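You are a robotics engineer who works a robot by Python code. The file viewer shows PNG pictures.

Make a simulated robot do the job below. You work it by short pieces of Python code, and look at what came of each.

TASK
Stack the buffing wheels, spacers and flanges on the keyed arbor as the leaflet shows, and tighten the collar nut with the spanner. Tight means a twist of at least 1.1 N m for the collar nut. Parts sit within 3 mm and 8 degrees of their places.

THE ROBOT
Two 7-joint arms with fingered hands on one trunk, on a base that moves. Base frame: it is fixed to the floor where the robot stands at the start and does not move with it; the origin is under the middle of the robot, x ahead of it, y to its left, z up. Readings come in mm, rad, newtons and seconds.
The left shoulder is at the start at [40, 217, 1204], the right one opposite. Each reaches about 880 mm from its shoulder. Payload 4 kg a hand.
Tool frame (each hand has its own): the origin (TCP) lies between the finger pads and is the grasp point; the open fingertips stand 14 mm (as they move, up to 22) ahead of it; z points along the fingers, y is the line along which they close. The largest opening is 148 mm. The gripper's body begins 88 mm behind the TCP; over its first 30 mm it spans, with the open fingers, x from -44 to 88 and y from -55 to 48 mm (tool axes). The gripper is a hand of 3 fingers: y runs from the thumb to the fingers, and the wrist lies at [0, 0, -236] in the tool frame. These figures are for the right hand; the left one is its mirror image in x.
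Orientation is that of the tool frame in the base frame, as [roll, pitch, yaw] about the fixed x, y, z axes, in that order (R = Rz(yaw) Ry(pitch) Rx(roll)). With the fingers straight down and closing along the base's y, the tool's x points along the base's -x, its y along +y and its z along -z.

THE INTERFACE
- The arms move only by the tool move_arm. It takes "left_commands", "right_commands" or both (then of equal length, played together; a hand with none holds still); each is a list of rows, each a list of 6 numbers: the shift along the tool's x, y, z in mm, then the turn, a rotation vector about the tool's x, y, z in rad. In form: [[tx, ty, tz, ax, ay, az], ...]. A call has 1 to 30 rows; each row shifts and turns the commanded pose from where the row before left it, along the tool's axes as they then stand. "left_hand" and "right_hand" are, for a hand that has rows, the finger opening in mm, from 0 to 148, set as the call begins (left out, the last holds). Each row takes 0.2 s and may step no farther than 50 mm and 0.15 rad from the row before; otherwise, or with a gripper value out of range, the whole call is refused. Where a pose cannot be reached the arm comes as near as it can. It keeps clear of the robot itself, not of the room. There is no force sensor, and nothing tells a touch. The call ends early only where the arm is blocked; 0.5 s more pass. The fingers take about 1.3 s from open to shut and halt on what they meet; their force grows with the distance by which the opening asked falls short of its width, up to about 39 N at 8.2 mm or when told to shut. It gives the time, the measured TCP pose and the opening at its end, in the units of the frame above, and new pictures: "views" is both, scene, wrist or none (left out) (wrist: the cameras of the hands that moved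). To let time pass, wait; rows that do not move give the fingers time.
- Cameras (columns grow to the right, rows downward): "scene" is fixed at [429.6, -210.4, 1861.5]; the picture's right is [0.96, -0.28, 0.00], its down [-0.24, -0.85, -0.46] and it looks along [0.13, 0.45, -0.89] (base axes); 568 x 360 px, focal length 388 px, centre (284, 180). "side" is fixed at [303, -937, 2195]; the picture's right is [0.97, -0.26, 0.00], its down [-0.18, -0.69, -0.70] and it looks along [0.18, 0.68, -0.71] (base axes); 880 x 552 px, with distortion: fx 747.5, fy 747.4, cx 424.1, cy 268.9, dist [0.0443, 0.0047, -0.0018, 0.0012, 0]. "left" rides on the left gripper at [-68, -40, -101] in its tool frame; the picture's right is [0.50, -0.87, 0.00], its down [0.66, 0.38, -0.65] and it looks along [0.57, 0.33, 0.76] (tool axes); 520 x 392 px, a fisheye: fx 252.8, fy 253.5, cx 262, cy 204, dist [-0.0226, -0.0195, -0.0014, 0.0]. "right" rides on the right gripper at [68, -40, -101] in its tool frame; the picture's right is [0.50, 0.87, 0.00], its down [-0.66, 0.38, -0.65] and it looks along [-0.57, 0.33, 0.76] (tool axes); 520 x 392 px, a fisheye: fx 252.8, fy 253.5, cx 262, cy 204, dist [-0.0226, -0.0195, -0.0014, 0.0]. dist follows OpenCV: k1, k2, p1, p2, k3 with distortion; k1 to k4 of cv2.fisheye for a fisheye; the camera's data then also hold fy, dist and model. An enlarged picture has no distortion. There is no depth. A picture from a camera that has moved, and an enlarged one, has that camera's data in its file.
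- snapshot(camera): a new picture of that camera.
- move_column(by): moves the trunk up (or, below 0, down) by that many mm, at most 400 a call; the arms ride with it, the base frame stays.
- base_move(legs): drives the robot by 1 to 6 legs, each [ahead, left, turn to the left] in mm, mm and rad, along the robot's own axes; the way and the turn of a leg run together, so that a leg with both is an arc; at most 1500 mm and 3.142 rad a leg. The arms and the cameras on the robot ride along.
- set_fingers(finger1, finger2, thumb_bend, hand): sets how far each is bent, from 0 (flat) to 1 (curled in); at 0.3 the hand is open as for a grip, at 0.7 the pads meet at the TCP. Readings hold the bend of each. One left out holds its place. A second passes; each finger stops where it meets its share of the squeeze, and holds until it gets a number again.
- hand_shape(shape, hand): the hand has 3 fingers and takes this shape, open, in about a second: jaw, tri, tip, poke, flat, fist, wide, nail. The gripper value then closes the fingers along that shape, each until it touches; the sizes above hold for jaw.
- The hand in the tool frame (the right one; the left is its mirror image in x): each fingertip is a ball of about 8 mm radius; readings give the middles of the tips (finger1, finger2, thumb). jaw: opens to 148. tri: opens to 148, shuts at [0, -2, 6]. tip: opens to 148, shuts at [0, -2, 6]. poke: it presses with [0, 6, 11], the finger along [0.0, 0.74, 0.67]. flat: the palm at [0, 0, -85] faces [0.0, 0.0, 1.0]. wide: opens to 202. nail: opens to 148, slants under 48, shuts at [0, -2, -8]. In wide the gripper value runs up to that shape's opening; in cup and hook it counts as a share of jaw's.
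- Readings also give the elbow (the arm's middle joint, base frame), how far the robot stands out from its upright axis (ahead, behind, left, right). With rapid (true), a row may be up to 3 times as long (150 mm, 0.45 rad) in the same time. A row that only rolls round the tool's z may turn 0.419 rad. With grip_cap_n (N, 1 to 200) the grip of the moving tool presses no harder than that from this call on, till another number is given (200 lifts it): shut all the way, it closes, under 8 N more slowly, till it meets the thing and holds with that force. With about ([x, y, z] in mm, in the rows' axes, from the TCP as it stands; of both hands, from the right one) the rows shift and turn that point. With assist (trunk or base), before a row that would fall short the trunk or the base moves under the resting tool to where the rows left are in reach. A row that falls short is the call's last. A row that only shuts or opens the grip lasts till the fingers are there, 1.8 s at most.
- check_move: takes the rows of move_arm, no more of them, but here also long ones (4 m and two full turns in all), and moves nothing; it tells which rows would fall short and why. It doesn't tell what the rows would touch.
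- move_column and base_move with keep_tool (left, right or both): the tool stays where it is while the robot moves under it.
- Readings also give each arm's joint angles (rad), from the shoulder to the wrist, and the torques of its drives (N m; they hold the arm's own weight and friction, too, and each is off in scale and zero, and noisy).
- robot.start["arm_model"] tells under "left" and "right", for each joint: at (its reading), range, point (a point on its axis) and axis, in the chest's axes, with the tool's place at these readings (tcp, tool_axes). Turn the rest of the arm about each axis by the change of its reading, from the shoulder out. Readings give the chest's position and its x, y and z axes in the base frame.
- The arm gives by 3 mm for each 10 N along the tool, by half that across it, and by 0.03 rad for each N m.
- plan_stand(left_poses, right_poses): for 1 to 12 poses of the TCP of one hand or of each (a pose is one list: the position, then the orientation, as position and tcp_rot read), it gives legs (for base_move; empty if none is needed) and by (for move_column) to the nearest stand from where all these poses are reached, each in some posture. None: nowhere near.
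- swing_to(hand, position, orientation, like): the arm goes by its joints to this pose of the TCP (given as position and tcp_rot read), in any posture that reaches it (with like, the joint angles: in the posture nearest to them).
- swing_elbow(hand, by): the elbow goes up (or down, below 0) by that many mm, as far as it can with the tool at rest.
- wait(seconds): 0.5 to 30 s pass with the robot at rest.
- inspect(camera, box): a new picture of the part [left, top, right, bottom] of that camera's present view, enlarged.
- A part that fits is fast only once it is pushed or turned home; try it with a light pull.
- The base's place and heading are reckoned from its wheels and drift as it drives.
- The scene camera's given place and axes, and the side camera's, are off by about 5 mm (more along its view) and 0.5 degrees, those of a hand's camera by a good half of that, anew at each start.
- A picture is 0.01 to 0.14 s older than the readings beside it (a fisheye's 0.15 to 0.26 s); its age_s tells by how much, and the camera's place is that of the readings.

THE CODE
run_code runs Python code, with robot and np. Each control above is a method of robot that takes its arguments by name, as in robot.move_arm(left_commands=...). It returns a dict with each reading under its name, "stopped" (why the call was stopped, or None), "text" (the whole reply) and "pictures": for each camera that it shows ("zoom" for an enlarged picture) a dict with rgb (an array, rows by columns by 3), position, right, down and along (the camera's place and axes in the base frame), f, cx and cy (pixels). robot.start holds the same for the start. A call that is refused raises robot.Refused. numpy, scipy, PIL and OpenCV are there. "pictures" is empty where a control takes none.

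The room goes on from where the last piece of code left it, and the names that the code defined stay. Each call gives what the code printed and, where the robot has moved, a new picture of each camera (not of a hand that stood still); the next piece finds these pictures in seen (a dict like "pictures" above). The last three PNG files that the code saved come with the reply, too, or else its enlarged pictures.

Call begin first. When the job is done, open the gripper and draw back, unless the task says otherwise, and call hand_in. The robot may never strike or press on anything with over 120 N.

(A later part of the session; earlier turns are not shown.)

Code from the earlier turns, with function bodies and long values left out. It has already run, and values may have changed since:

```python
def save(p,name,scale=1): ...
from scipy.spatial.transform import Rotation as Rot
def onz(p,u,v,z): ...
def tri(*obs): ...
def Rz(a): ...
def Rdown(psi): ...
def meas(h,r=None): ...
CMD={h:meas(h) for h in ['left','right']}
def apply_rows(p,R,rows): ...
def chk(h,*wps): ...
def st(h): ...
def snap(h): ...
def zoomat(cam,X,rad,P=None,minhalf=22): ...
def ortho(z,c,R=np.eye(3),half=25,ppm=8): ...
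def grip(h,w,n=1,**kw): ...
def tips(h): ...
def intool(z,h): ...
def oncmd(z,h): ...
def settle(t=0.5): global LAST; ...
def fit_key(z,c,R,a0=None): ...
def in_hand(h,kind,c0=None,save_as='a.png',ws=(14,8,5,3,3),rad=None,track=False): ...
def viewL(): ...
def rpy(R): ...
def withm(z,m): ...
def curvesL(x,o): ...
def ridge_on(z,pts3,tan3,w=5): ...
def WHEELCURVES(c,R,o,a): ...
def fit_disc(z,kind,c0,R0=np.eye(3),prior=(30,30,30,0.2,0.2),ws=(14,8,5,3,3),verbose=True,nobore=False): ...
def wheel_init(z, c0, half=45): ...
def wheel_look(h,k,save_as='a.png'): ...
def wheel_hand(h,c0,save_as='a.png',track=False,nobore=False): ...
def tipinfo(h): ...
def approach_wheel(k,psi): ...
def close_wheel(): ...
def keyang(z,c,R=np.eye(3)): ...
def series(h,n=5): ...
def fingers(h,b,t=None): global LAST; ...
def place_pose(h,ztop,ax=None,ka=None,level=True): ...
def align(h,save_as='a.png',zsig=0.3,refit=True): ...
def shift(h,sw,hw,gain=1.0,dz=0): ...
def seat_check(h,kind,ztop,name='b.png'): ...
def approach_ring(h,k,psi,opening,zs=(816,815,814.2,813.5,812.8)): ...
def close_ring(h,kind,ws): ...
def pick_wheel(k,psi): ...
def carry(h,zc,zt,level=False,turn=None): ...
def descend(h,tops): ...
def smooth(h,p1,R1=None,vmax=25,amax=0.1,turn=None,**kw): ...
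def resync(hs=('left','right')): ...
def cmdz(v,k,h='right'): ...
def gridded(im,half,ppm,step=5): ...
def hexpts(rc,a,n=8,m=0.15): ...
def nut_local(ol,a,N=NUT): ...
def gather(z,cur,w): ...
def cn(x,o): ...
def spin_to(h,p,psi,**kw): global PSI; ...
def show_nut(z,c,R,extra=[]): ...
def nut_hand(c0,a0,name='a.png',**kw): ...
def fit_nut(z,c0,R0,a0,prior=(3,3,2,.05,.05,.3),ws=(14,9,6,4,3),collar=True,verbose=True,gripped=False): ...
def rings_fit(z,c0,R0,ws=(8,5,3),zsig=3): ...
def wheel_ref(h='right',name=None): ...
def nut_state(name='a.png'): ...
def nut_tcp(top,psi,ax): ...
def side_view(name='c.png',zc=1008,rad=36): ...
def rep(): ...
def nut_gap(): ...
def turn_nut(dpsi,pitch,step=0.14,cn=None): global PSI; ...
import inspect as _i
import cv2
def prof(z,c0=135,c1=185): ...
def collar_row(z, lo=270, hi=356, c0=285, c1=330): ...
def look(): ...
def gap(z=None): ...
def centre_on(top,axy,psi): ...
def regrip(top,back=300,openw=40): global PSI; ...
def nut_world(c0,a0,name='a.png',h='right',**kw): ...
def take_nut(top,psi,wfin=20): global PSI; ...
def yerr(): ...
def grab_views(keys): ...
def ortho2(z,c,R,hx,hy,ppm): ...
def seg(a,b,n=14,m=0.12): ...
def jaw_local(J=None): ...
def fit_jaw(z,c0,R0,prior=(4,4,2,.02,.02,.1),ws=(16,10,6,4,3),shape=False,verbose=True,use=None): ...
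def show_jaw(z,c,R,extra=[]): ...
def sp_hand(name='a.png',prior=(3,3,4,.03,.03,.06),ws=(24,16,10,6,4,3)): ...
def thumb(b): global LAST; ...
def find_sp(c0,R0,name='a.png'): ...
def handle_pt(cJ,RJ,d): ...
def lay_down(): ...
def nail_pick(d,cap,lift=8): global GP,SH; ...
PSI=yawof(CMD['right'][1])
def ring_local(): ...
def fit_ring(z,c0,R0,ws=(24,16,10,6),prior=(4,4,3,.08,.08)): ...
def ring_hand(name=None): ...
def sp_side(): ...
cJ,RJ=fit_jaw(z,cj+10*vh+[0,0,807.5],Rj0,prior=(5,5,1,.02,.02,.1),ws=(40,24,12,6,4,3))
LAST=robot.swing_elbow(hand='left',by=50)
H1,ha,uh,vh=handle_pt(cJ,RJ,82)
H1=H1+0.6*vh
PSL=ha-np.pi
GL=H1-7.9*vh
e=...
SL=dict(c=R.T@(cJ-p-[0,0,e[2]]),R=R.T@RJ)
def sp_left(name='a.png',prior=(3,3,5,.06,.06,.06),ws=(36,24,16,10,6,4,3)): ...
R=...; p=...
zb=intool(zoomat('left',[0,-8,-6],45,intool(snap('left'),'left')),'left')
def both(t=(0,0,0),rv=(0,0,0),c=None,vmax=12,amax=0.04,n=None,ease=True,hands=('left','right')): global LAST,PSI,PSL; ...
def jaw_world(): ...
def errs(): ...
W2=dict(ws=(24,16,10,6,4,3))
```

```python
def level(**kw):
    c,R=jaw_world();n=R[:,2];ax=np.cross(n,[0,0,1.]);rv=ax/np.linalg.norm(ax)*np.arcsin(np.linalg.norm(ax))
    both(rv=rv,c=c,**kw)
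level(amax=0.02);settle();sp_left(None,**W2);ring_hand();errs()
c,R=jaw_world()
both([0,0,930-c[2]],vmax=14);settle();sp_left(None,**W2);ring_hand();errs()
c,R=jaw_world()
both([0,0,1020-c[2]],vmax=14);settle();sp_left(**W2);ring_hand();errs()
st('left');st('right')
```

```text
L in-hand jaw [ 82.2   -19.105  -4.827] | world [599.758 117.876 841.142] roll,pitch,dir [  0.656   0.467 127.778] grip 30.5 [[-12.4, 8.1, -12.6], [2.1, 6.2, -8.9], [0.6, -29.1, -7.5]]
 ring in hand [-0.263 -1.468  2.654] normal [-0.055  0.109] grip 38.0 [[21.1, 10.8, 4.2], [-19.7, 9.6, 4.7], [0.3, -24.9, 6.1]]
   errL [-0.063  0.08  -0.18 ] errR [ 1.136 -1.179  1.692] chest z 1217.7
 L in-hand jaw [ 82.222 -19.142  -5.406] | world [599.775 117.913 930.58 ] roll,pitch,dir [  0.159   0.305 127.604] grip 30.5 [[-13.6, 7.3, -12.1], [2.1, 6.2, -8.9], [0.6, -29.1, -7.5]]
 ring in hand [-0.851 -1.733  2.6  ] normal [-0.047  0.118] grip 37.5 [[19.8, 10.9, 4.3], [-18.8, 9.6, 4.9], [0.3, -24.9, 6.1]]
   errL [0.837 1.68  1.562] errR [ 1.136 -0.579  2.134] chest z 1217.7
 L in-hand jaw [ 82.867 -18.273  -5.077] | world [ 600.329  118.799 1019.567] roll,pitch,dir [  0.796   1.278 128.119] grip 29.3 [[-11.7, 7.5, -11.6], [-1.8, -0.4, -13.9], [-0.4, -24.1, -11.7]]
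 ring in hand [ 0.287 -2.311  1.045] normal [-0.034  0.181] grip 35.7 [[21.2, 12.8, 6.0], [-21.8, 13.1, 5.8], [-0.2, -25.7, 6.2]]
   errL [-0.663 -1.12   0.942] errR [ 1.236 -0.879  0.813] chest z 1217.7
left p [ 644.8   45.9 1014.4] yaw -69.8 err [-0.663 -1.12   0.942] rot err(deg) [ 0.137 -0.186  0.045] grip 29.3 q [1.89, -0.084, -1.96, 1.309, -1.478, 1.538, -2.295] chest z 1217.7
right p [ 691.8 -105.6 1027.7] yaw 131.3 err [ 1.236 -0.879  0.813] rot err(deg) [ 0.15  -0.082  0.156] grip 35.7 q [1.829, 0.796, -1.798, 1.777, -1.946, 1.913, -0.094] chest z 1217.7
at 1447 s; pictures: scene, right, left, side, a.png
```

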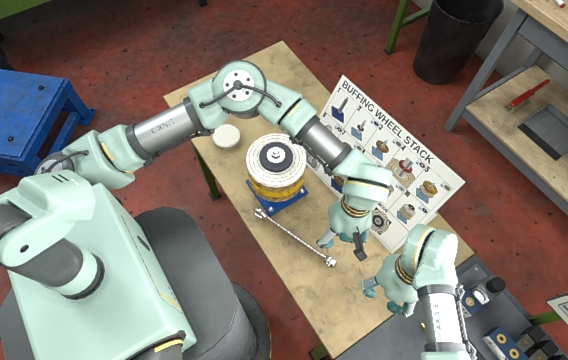

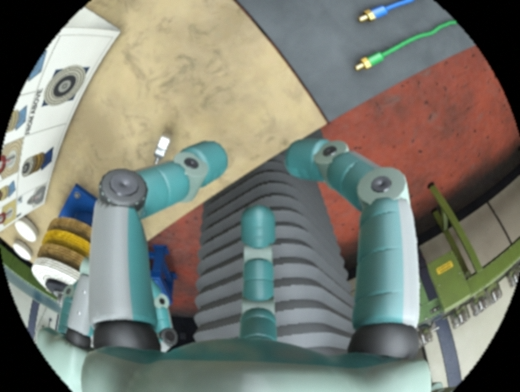

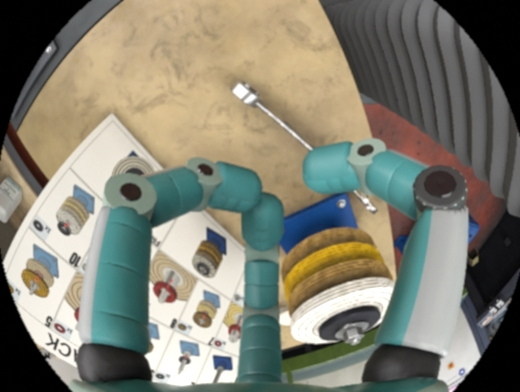

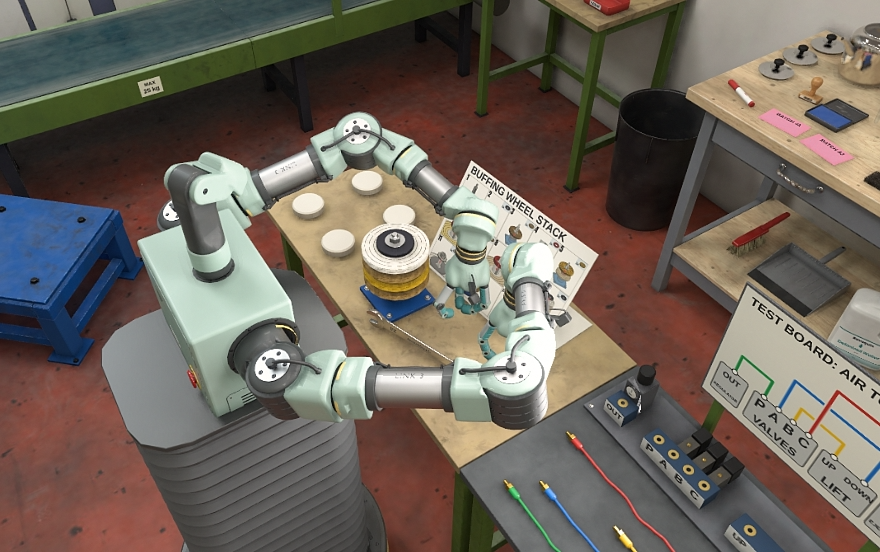

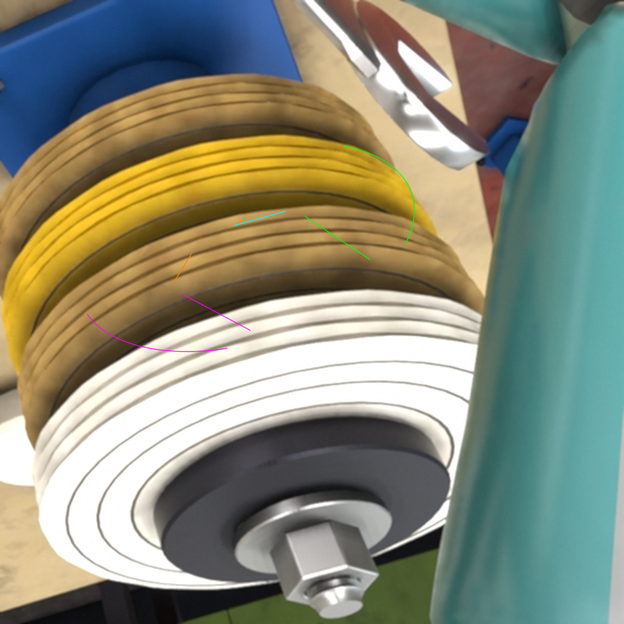

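```python
settle(2)
z=zoomat('scene',[570,130,810],190);save(z['rgb'],'a.png',1.5)
z=zoomat('side',[570,130,810],190);save(z['rgb'],'b.png')
z=oncmd(zoomat('left',[570,130,810],170,oncmd(snap('left'),'left')),'left');save(z['rgb'],'c.png',1.5)
```

```text
at 1452 s; pictures: scene, side, a.png, b.png, c.png
```

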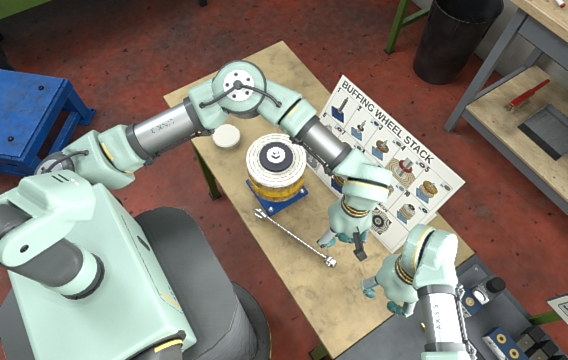

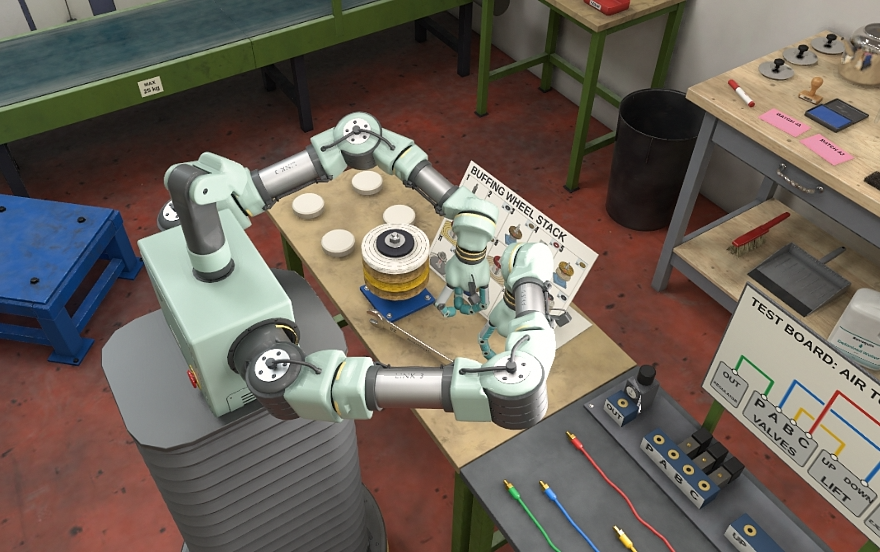

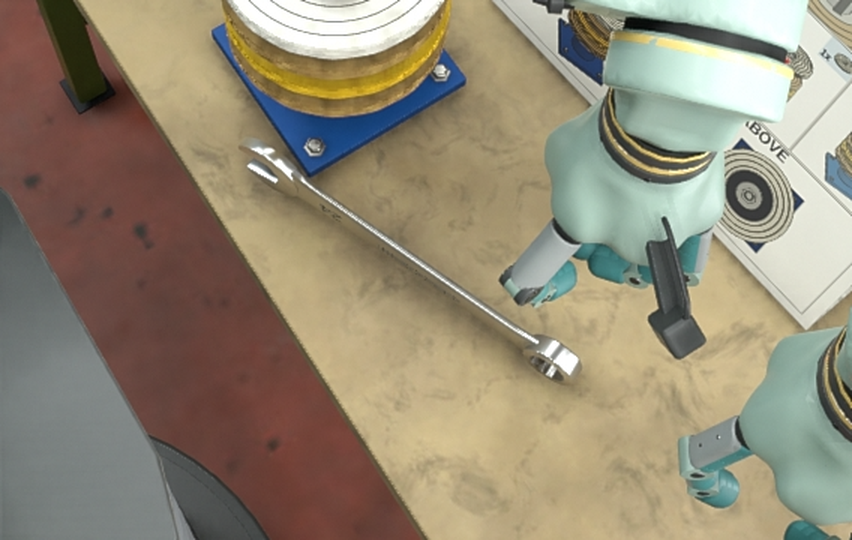

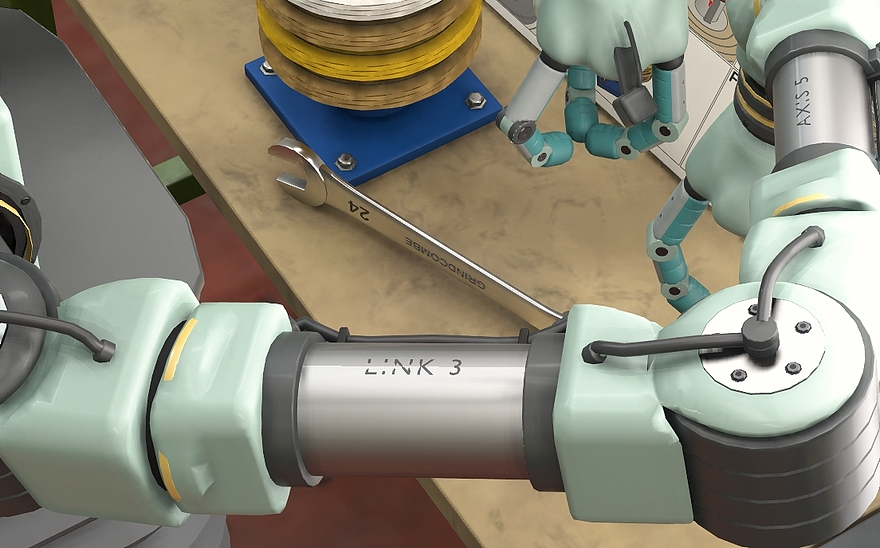

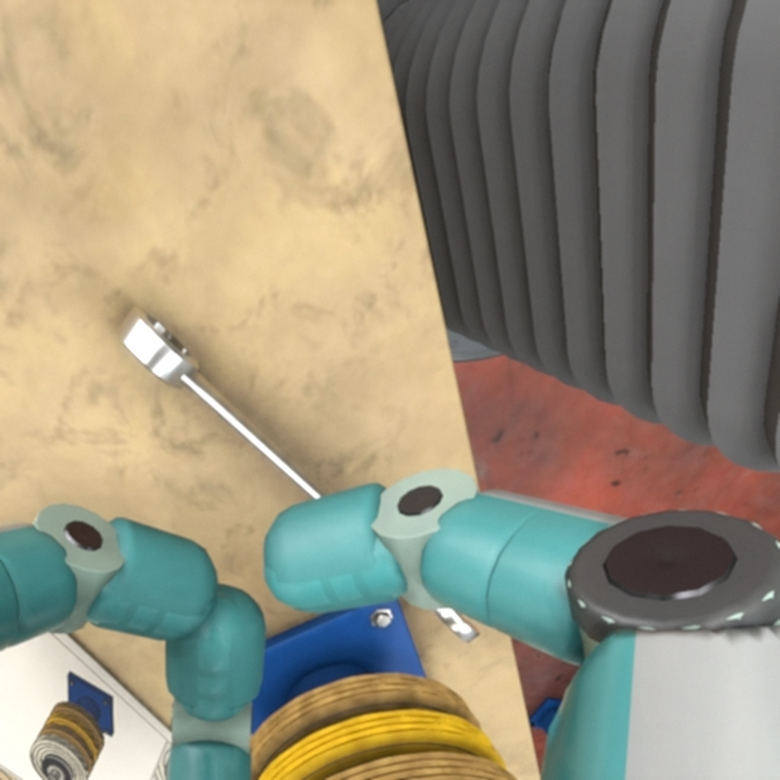

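```python
grip('left',60,2,grip_cap_n=200)
smooth('left',np.array([630,80,1110.]),np.radians(-70),vmax=25)
smooth('left',np.array([500,430,1130.]),np.radians(-60),vmax=30);PSL=np.radians(-60)
LAST=robot.hand_shape(shape='jaw',hand='left')
LAST=robot.hand_shape(shape='jaw',hand='right');grip('right',90,3,grip_cap_n=200)
PSI=np.radians(128)
smooth('right',np.array([610,70,960.]),PSI,vmax=25);settle()
resync(('right',));settle();st('right')
PA=oncmd(snap('right'),'right')
save(gridded(ortho(PA,[560,140,830],half=160,ppm=3),160,3,20),'a.png')
save(PA['rgb'],'b.png',2)
```

```text
right resync [ 0.425 -0.1    0.625] [-0.162  0.207  0.262] [0.864 0.274 0.517]
right p [611.7  70.3 961.6] yaw 128.3 err [1.275 0.4   0.975] rot err(deg) [-0.  0.  0.] grip 90.0 q [1.628, 0.419, -1.681, 1.895, -2.101, 1.775, 0.543] chest z 1209.6
at 1477 s; pictures: scene, right, left, side, a.png, b.png
```

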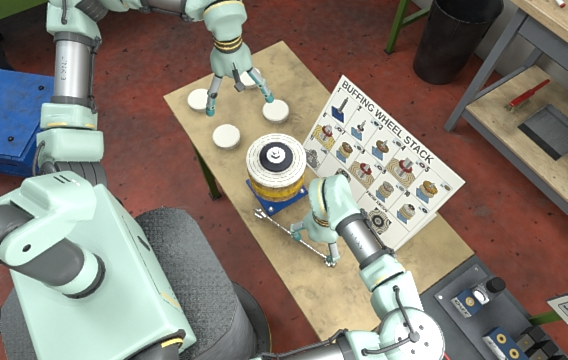

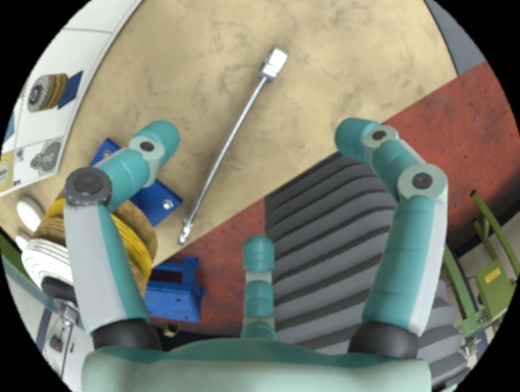

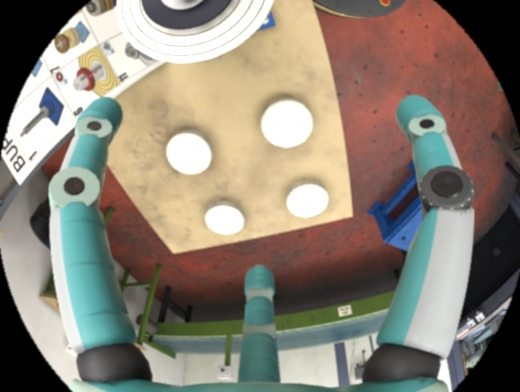

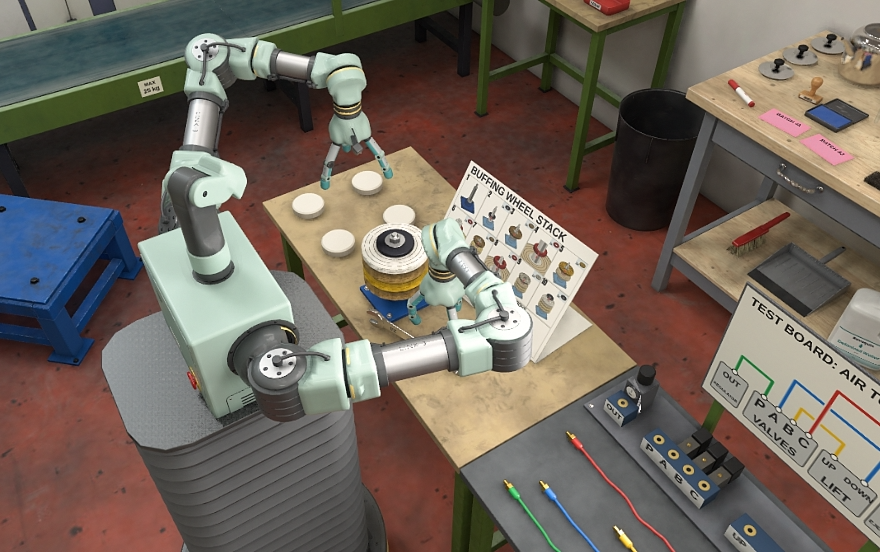

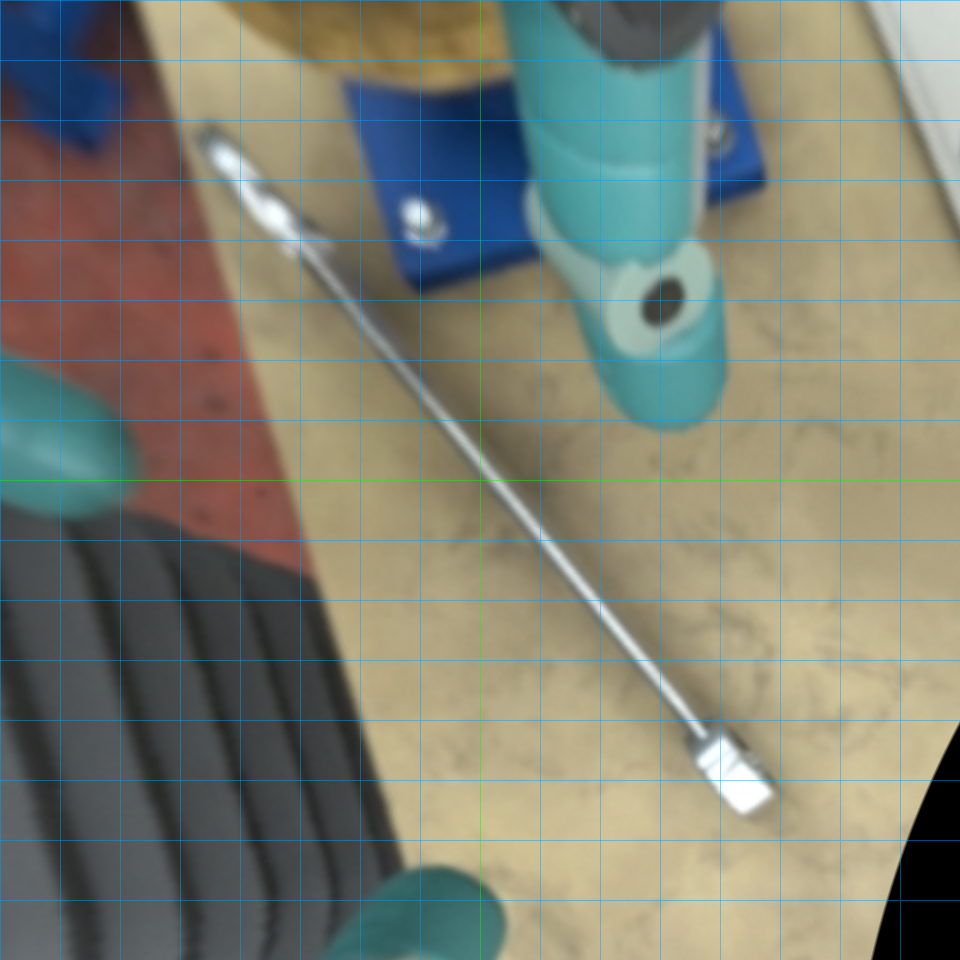

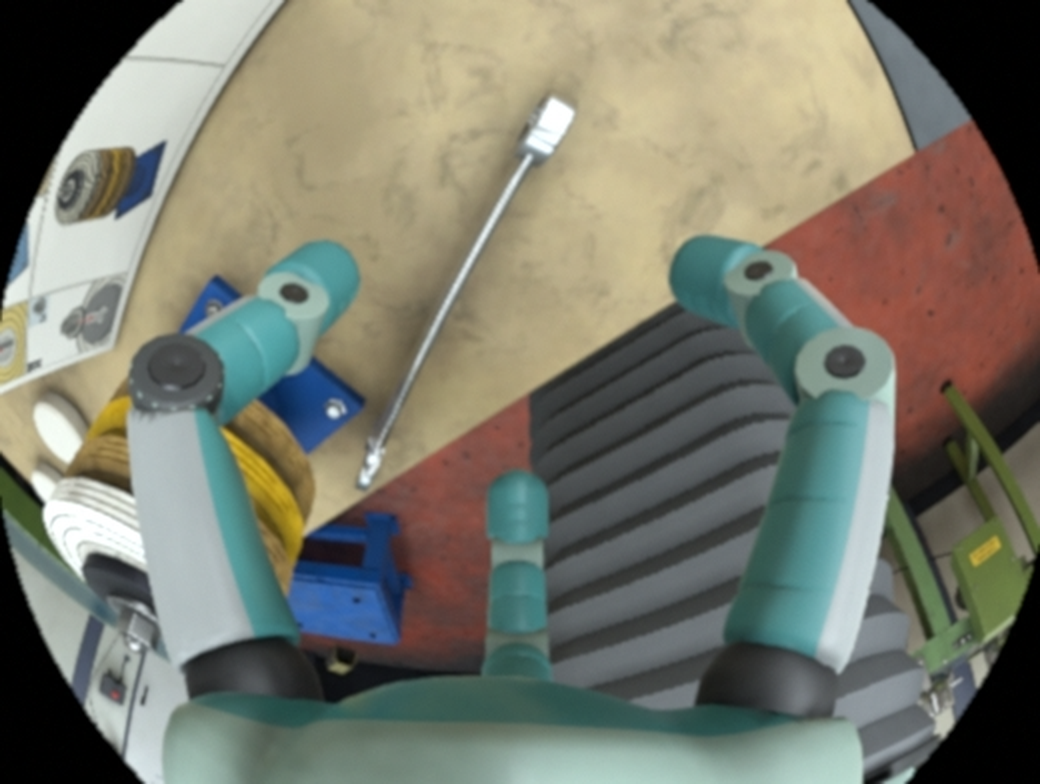

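```python
ha=np.radians(129.3);uh=np.array([np.cos(ha),np.sin(ha),0]);vh=np.array([-uh[1],uh[0],0])
RC=np.array([645,42,0.]);H1=RC+(240.3-106)*uh
grip('right',42,4)
spin_to('right',H1+4.5*vh-25*uh+[0,0,900],ha,vmax=15);settle()
PB=oncmd(snap('right'),'right')
smooth('right',H1+4.5*vh+[0,0,862],ha,vmax=8);settle();st('right');print(LAST['right_fingertips'])
PC=oncmd(snap('right'),'right')
save(np.vstack([ortho2(P,H1+[0,0,834],Rz(ha),160,30,4) for P in (PA,PB,PC)]),'a.png')
z=oncmd(zoomat('right',H1+[0,0,825],50,PC),'right');save(z['rgb'],'b.png',1.4)
z=zoomat('side',[560,150,850],150);save(z['rgb'],'c.png')
```

```text
right p [556.5 145.  861.3] yaw 129.3 err [ 0.045  1.923 -0.7  ] rot err(deg) [-0.039 -0.224 -0.007] grip 41.7 q [1.429, 0.182, -1.758, 1.791, -2.272, 1.676, 0.738] chest z 1209.7
[[25.0, 15.1, 5.6], [-25.3, 15.5, 5.8], [-0.3, -29.8, 5.9]]
at 1484 s; pictures: scene, right, side, a.png, b.png, c.png
```

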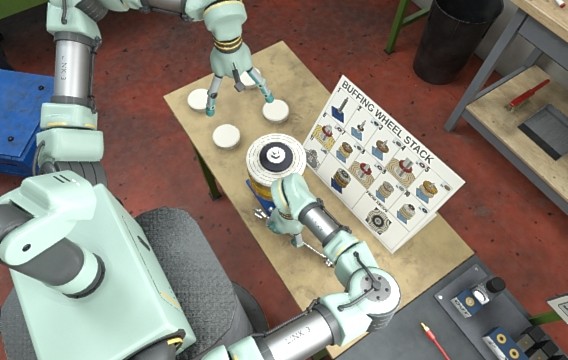

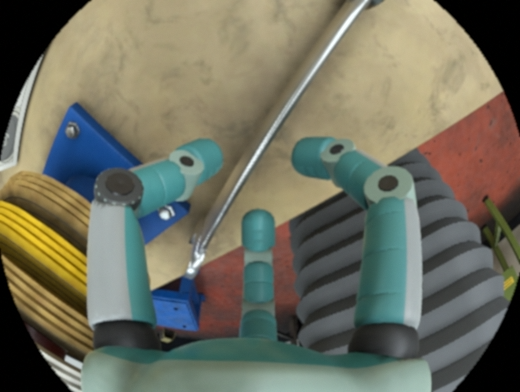

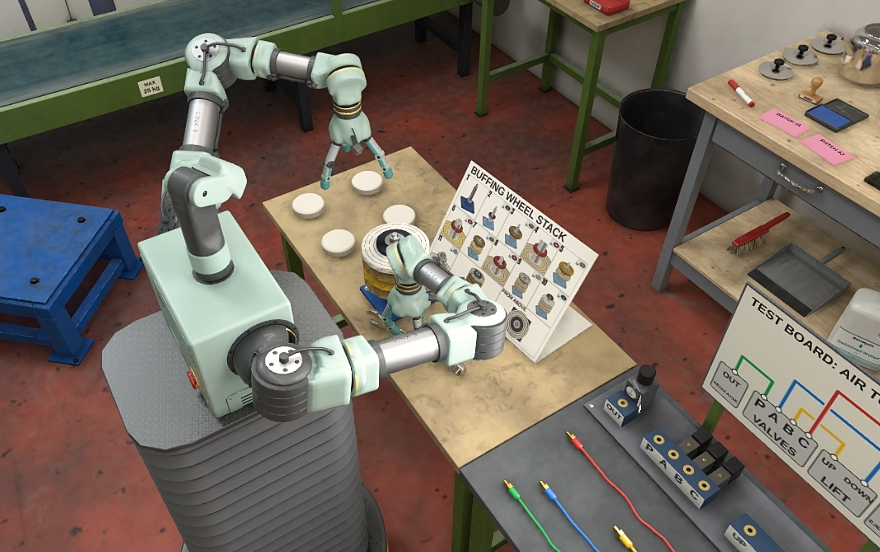

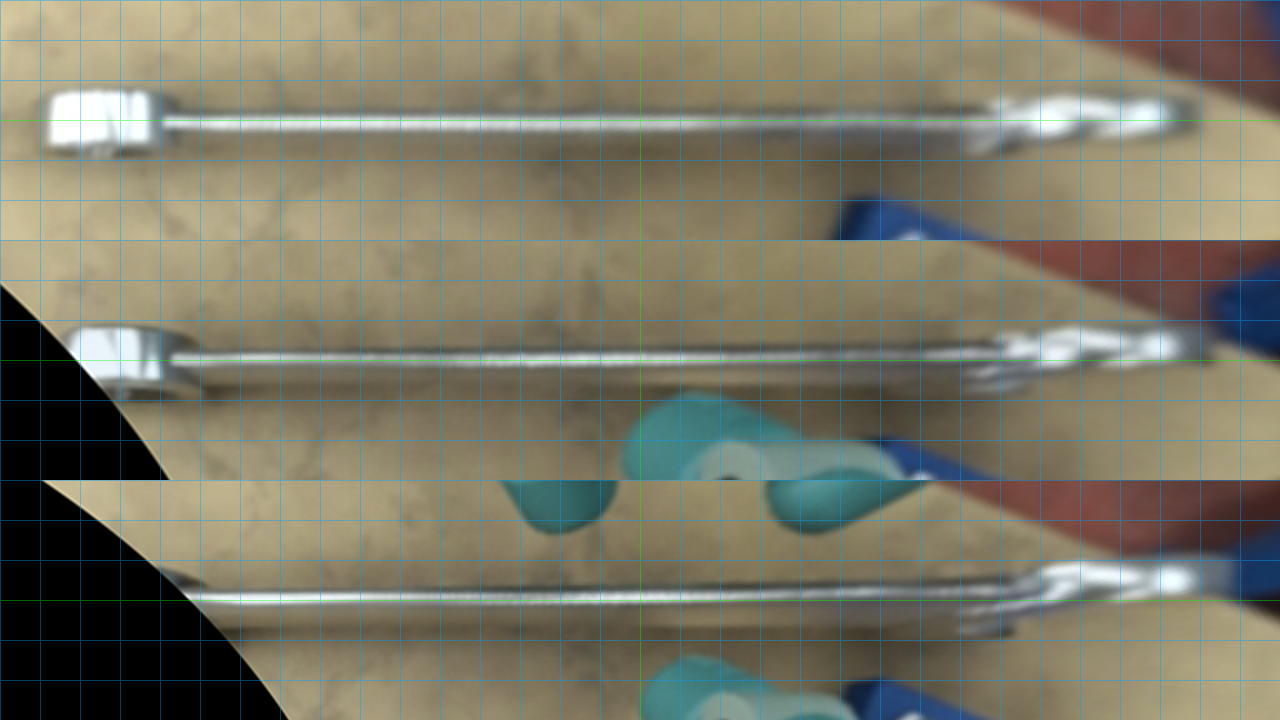

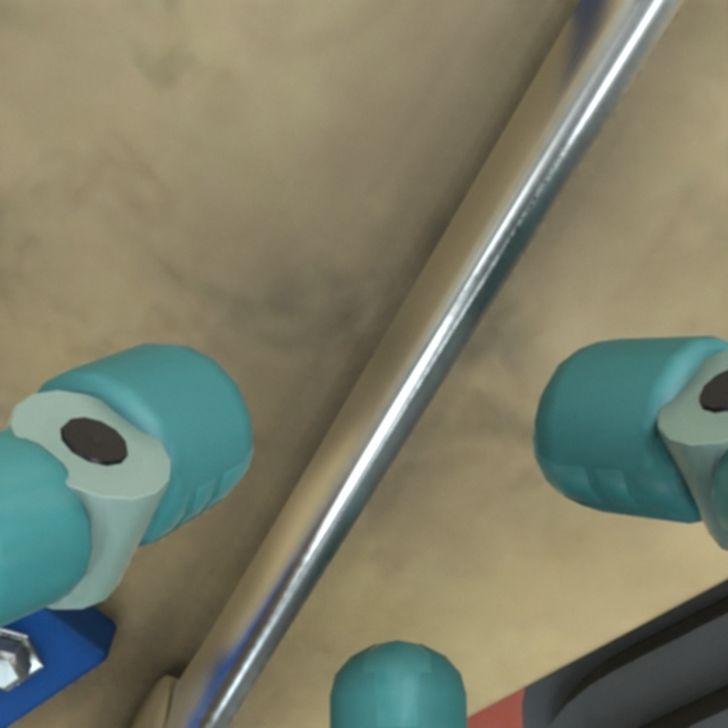

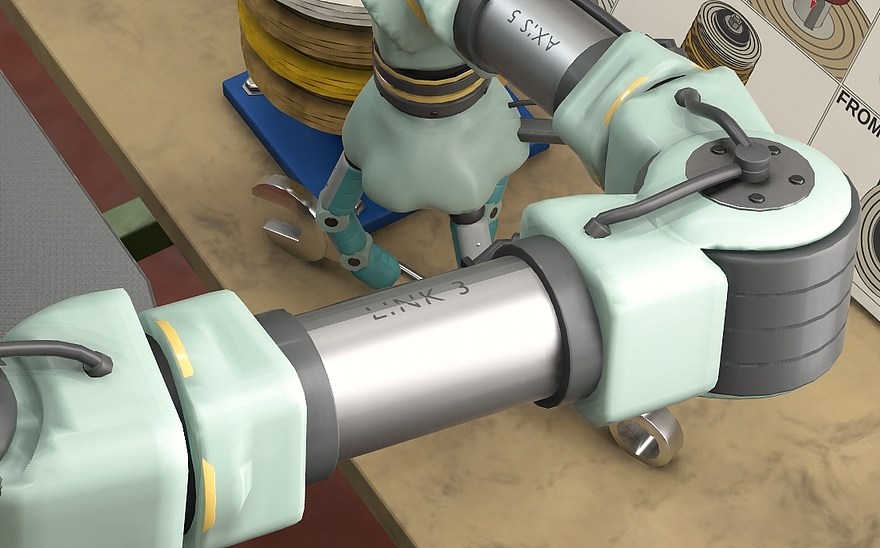

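```python
GP=H1+5.2*vh
smooth('right',GP+[0,0,840],ha,vmax=5);settle()
smooth('right',GP+[0,0,825.5],ha,vmax=3);settle();st('right')
ims=[]
def mid_pic():
    z=intool(zoomat('right',[0,-5,4],42,intool(snap('right'),'right')),'right');return z
for w in (30,22,16,12):
    grip('right',w,2);settle();print(w,LAST['right_grip_width'],LAST['right_fingertips'],meas('right')[0]-CMD['right'][0]);ims.append(cv2.resize(mid_pic()['rgb'],(420,420)))
save(np.hstack(ims),'a.png')
```

```text
right p [556.8 143.5 825.5] yaw 129.2 err [0.887 0.867 0.   ] rot err(deg) [-0.003 -0.268 -0.121] grip 41.7 q [1.365, 0.175, -1.792, 1.751, -2.318, 1.627, 0.745] chest z 1209.7
30 29.0 [[20.4, 12.0, 5.7], [-19.2, 11.0, 6.5], [-0.1, -23.2, 6.3]] [ 1.487  0.967 -0.2  ]
22 17.3 [[12.5, 7.6, 4.8], [-13.2, 8.1, 4.7], [-0.4, -15.7, 4.1]] [1.487 0.967 0.1  ]
16 15.5 [[14.0, 8.0, 5.9], [-13.9, 7.5, 6.1], [0.3, -16.3, 6.5]] [1.487 1.067 0.1  ]
12 12.3 [[6.2, 4.8, 3.5], [-6.9, 4.3, 3.3], [0.0, -12.2, 4.8]] [1.287 0.767 0.5  ]
at 1496 s; pictures: scene, right, side, a.png
```

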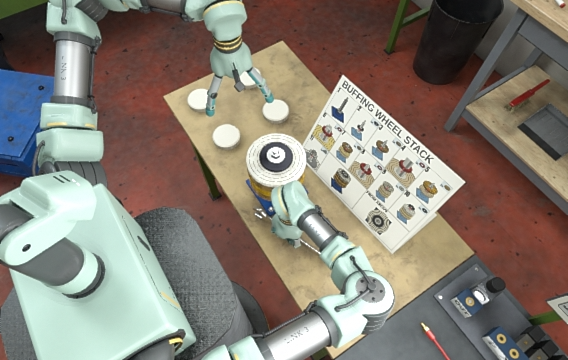

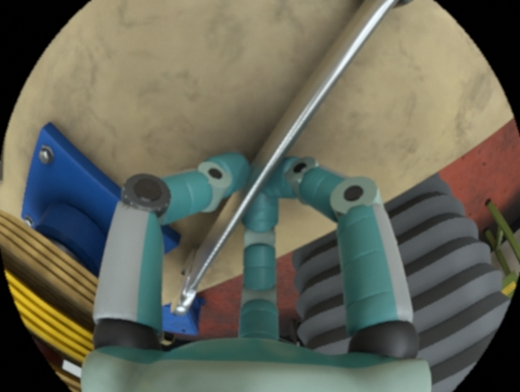

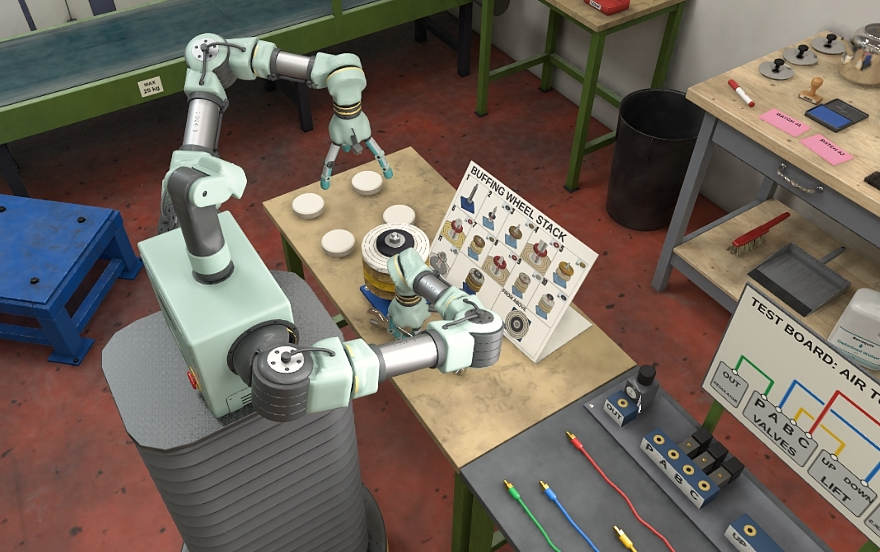

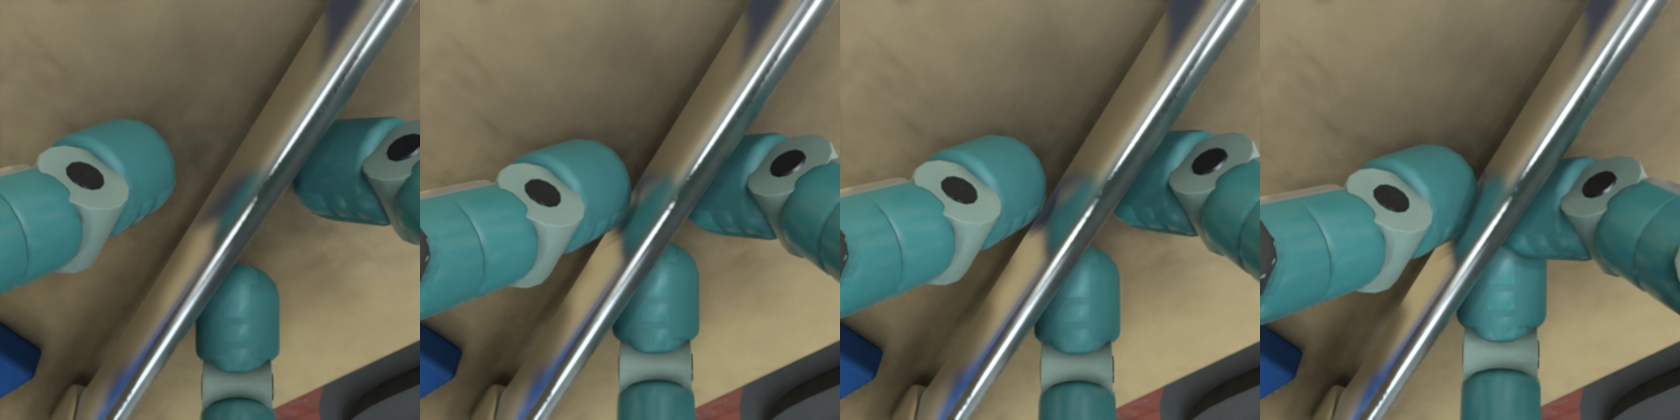

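```python
def head_pic(): return intool(zoomat('right',[-106,-5,0],45,intool(snap('right'),'right')),'right')
grip('right',0,3);settle();print(LAST['right_grip_width'],LAST['right_fingertips'],meas('right')[0]-CMD['right'][0])
ims=[head_pic()['rgb']];ms=[mid_pic()['rgb']]
p,R=CMD['right'];smooth('right',p+[0,0,8],R,vmax=2.5);settle();print(LAST['right_grip_width'],LAST['right_fingertips'],LAST['right_joint torques'])
ims.append(head_pic()['rgb']);ms.append(mid_pic()['rgb'])
settle(5);print(LAST['right_grip_width'],LAST['right_fingertips'])
ims.append(head_pic()['rgb']);ms.append(mid_pic()['rgb'])
save(np.vstack([np.hstack(ims),np.hstack(ms)]),'a.png')
z=zoomat('side',[560,150,850],150);save(z['rgb'],'c.png')
```

```text
13.5 [[4.8, 4.3, 1.8], [-5.0, 4.4, 1.7], [0.1, -12.2, 4.2]] [ 0.187  0.667 -0.3  ]
13.7 [[4.8, 4.3, 1.8], [-5.0, 4.4, 1.7], [0.1, -12.2, 4.2]] [16.84, -1.64, 6.41, 1.11, -0.04, -0.06, 0.07]
13.7 [[4.8, 4.3, 1.8], [-5.0, 4.4, 1.7], [0.1, -12.2, 4.2]]
at 1505 s; pictures: scene, right, side, a.png, c.png
```

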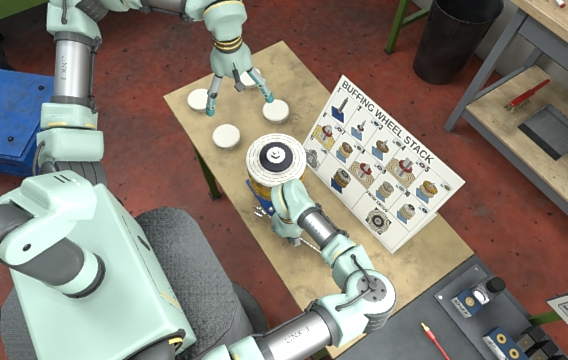

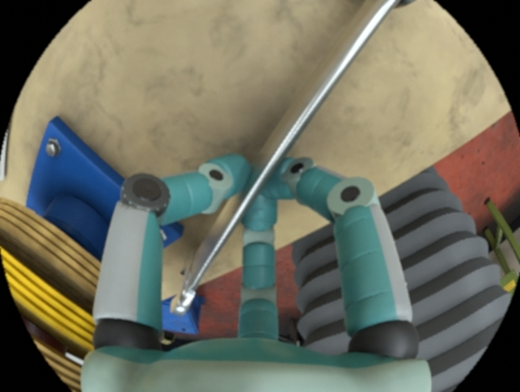

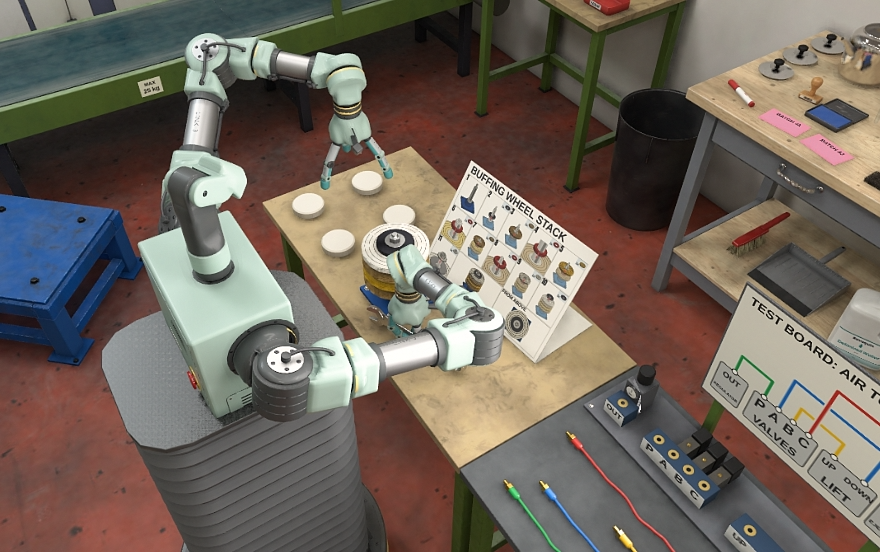

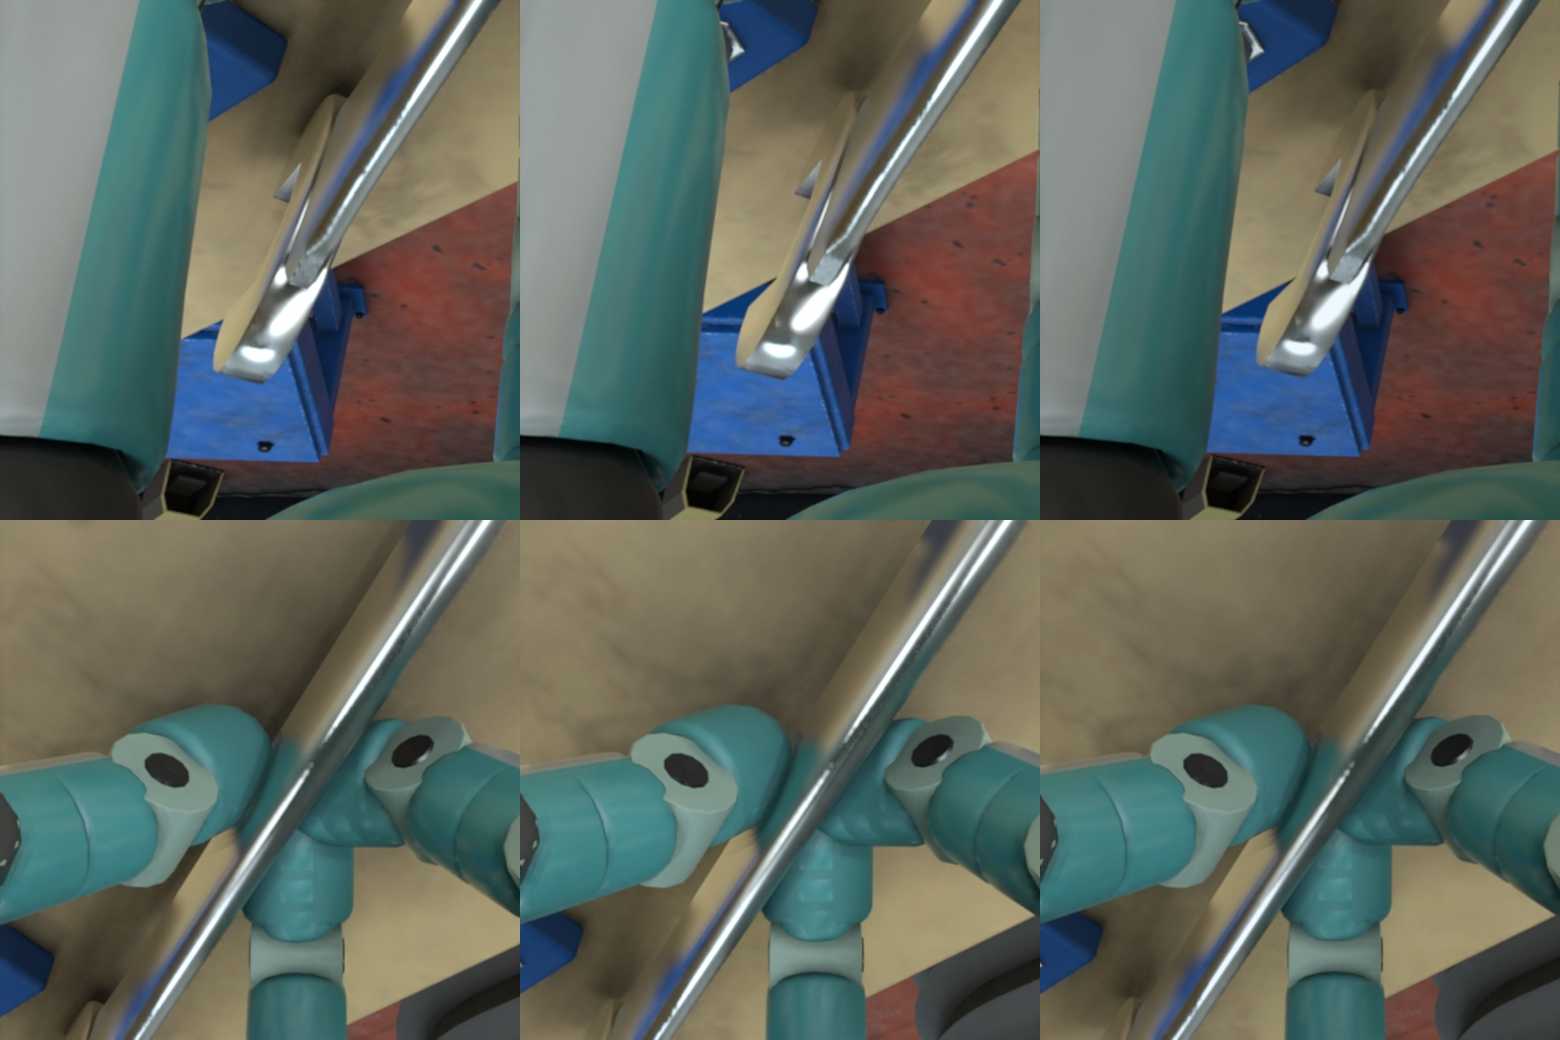

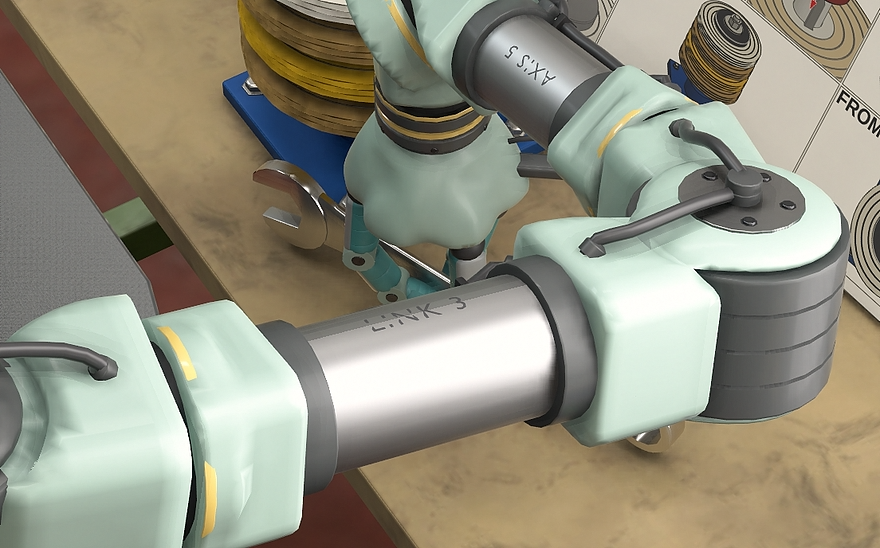

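```python
def Rside(hd,roll=90):
    # handle direction hd; roll 0 = fingers down (on edge), 90 = spanner flat, thumb beneath
    u=np.array([np.cos(hd),np.sin(hd),0]);return Rot.from_rotvec(u*np.radians(roll)).as_matrix()@Rdown(hd)
print(Rside(np.radians(60)))
AX=np.array([565.6,309.6,0])
def tcp_at(hd,back=0,z=1003):
    u=np.array([np.cos(hd),np.sin(hd),0]);j=np.array([np.cos(hd+0.269),np.sin(hd+0.269),0]);return AX-106*u-back*j+[0,0,z]
h60=np.radians(60)
print(chk('right',([610,75,850],ha),([600,50,900],h60),([600,50,930],Rside(h60,45)),([600,50,930],Rside(h60)),([560,110,1010],Rside(h60)),(tcp_at(h60,45),Rside(h60)),(tcp_at(h60),Rside(h60)),(tcp_at(np.radians(30)),Rside(np.radians(30))),(tcp_at(0.1),Rside(0.1))))
print(LAST['stands out'],LAST['chest position'])
zs=snap('scene');zd=snap('side')
save(zs['rgb'][130:360,0:330],'a.png',3);save(zd['rgb'][230:500,80:420],'b.png',3)
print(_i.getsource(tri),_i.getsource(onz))
```

```text
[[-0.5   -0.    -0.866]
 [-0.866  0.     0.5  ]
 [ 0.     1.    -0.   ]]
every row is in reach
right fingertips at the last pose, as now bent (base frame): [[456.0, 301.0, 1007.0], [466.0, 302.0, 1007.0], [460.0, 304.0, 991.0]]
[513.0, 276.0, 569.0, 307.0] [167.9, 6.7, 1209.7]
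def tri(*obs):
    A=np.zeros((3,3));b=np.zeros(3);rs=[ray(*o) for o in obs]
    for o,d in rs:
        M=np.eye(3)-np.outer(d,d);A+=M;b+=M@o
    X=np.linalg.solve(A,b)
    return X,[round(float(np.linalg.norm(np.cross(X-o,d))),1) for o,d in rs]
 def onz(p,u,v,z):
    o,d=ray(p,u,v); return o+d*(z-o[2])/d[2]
at 1505 s; pictures: scene, side, a.png, b.png
```

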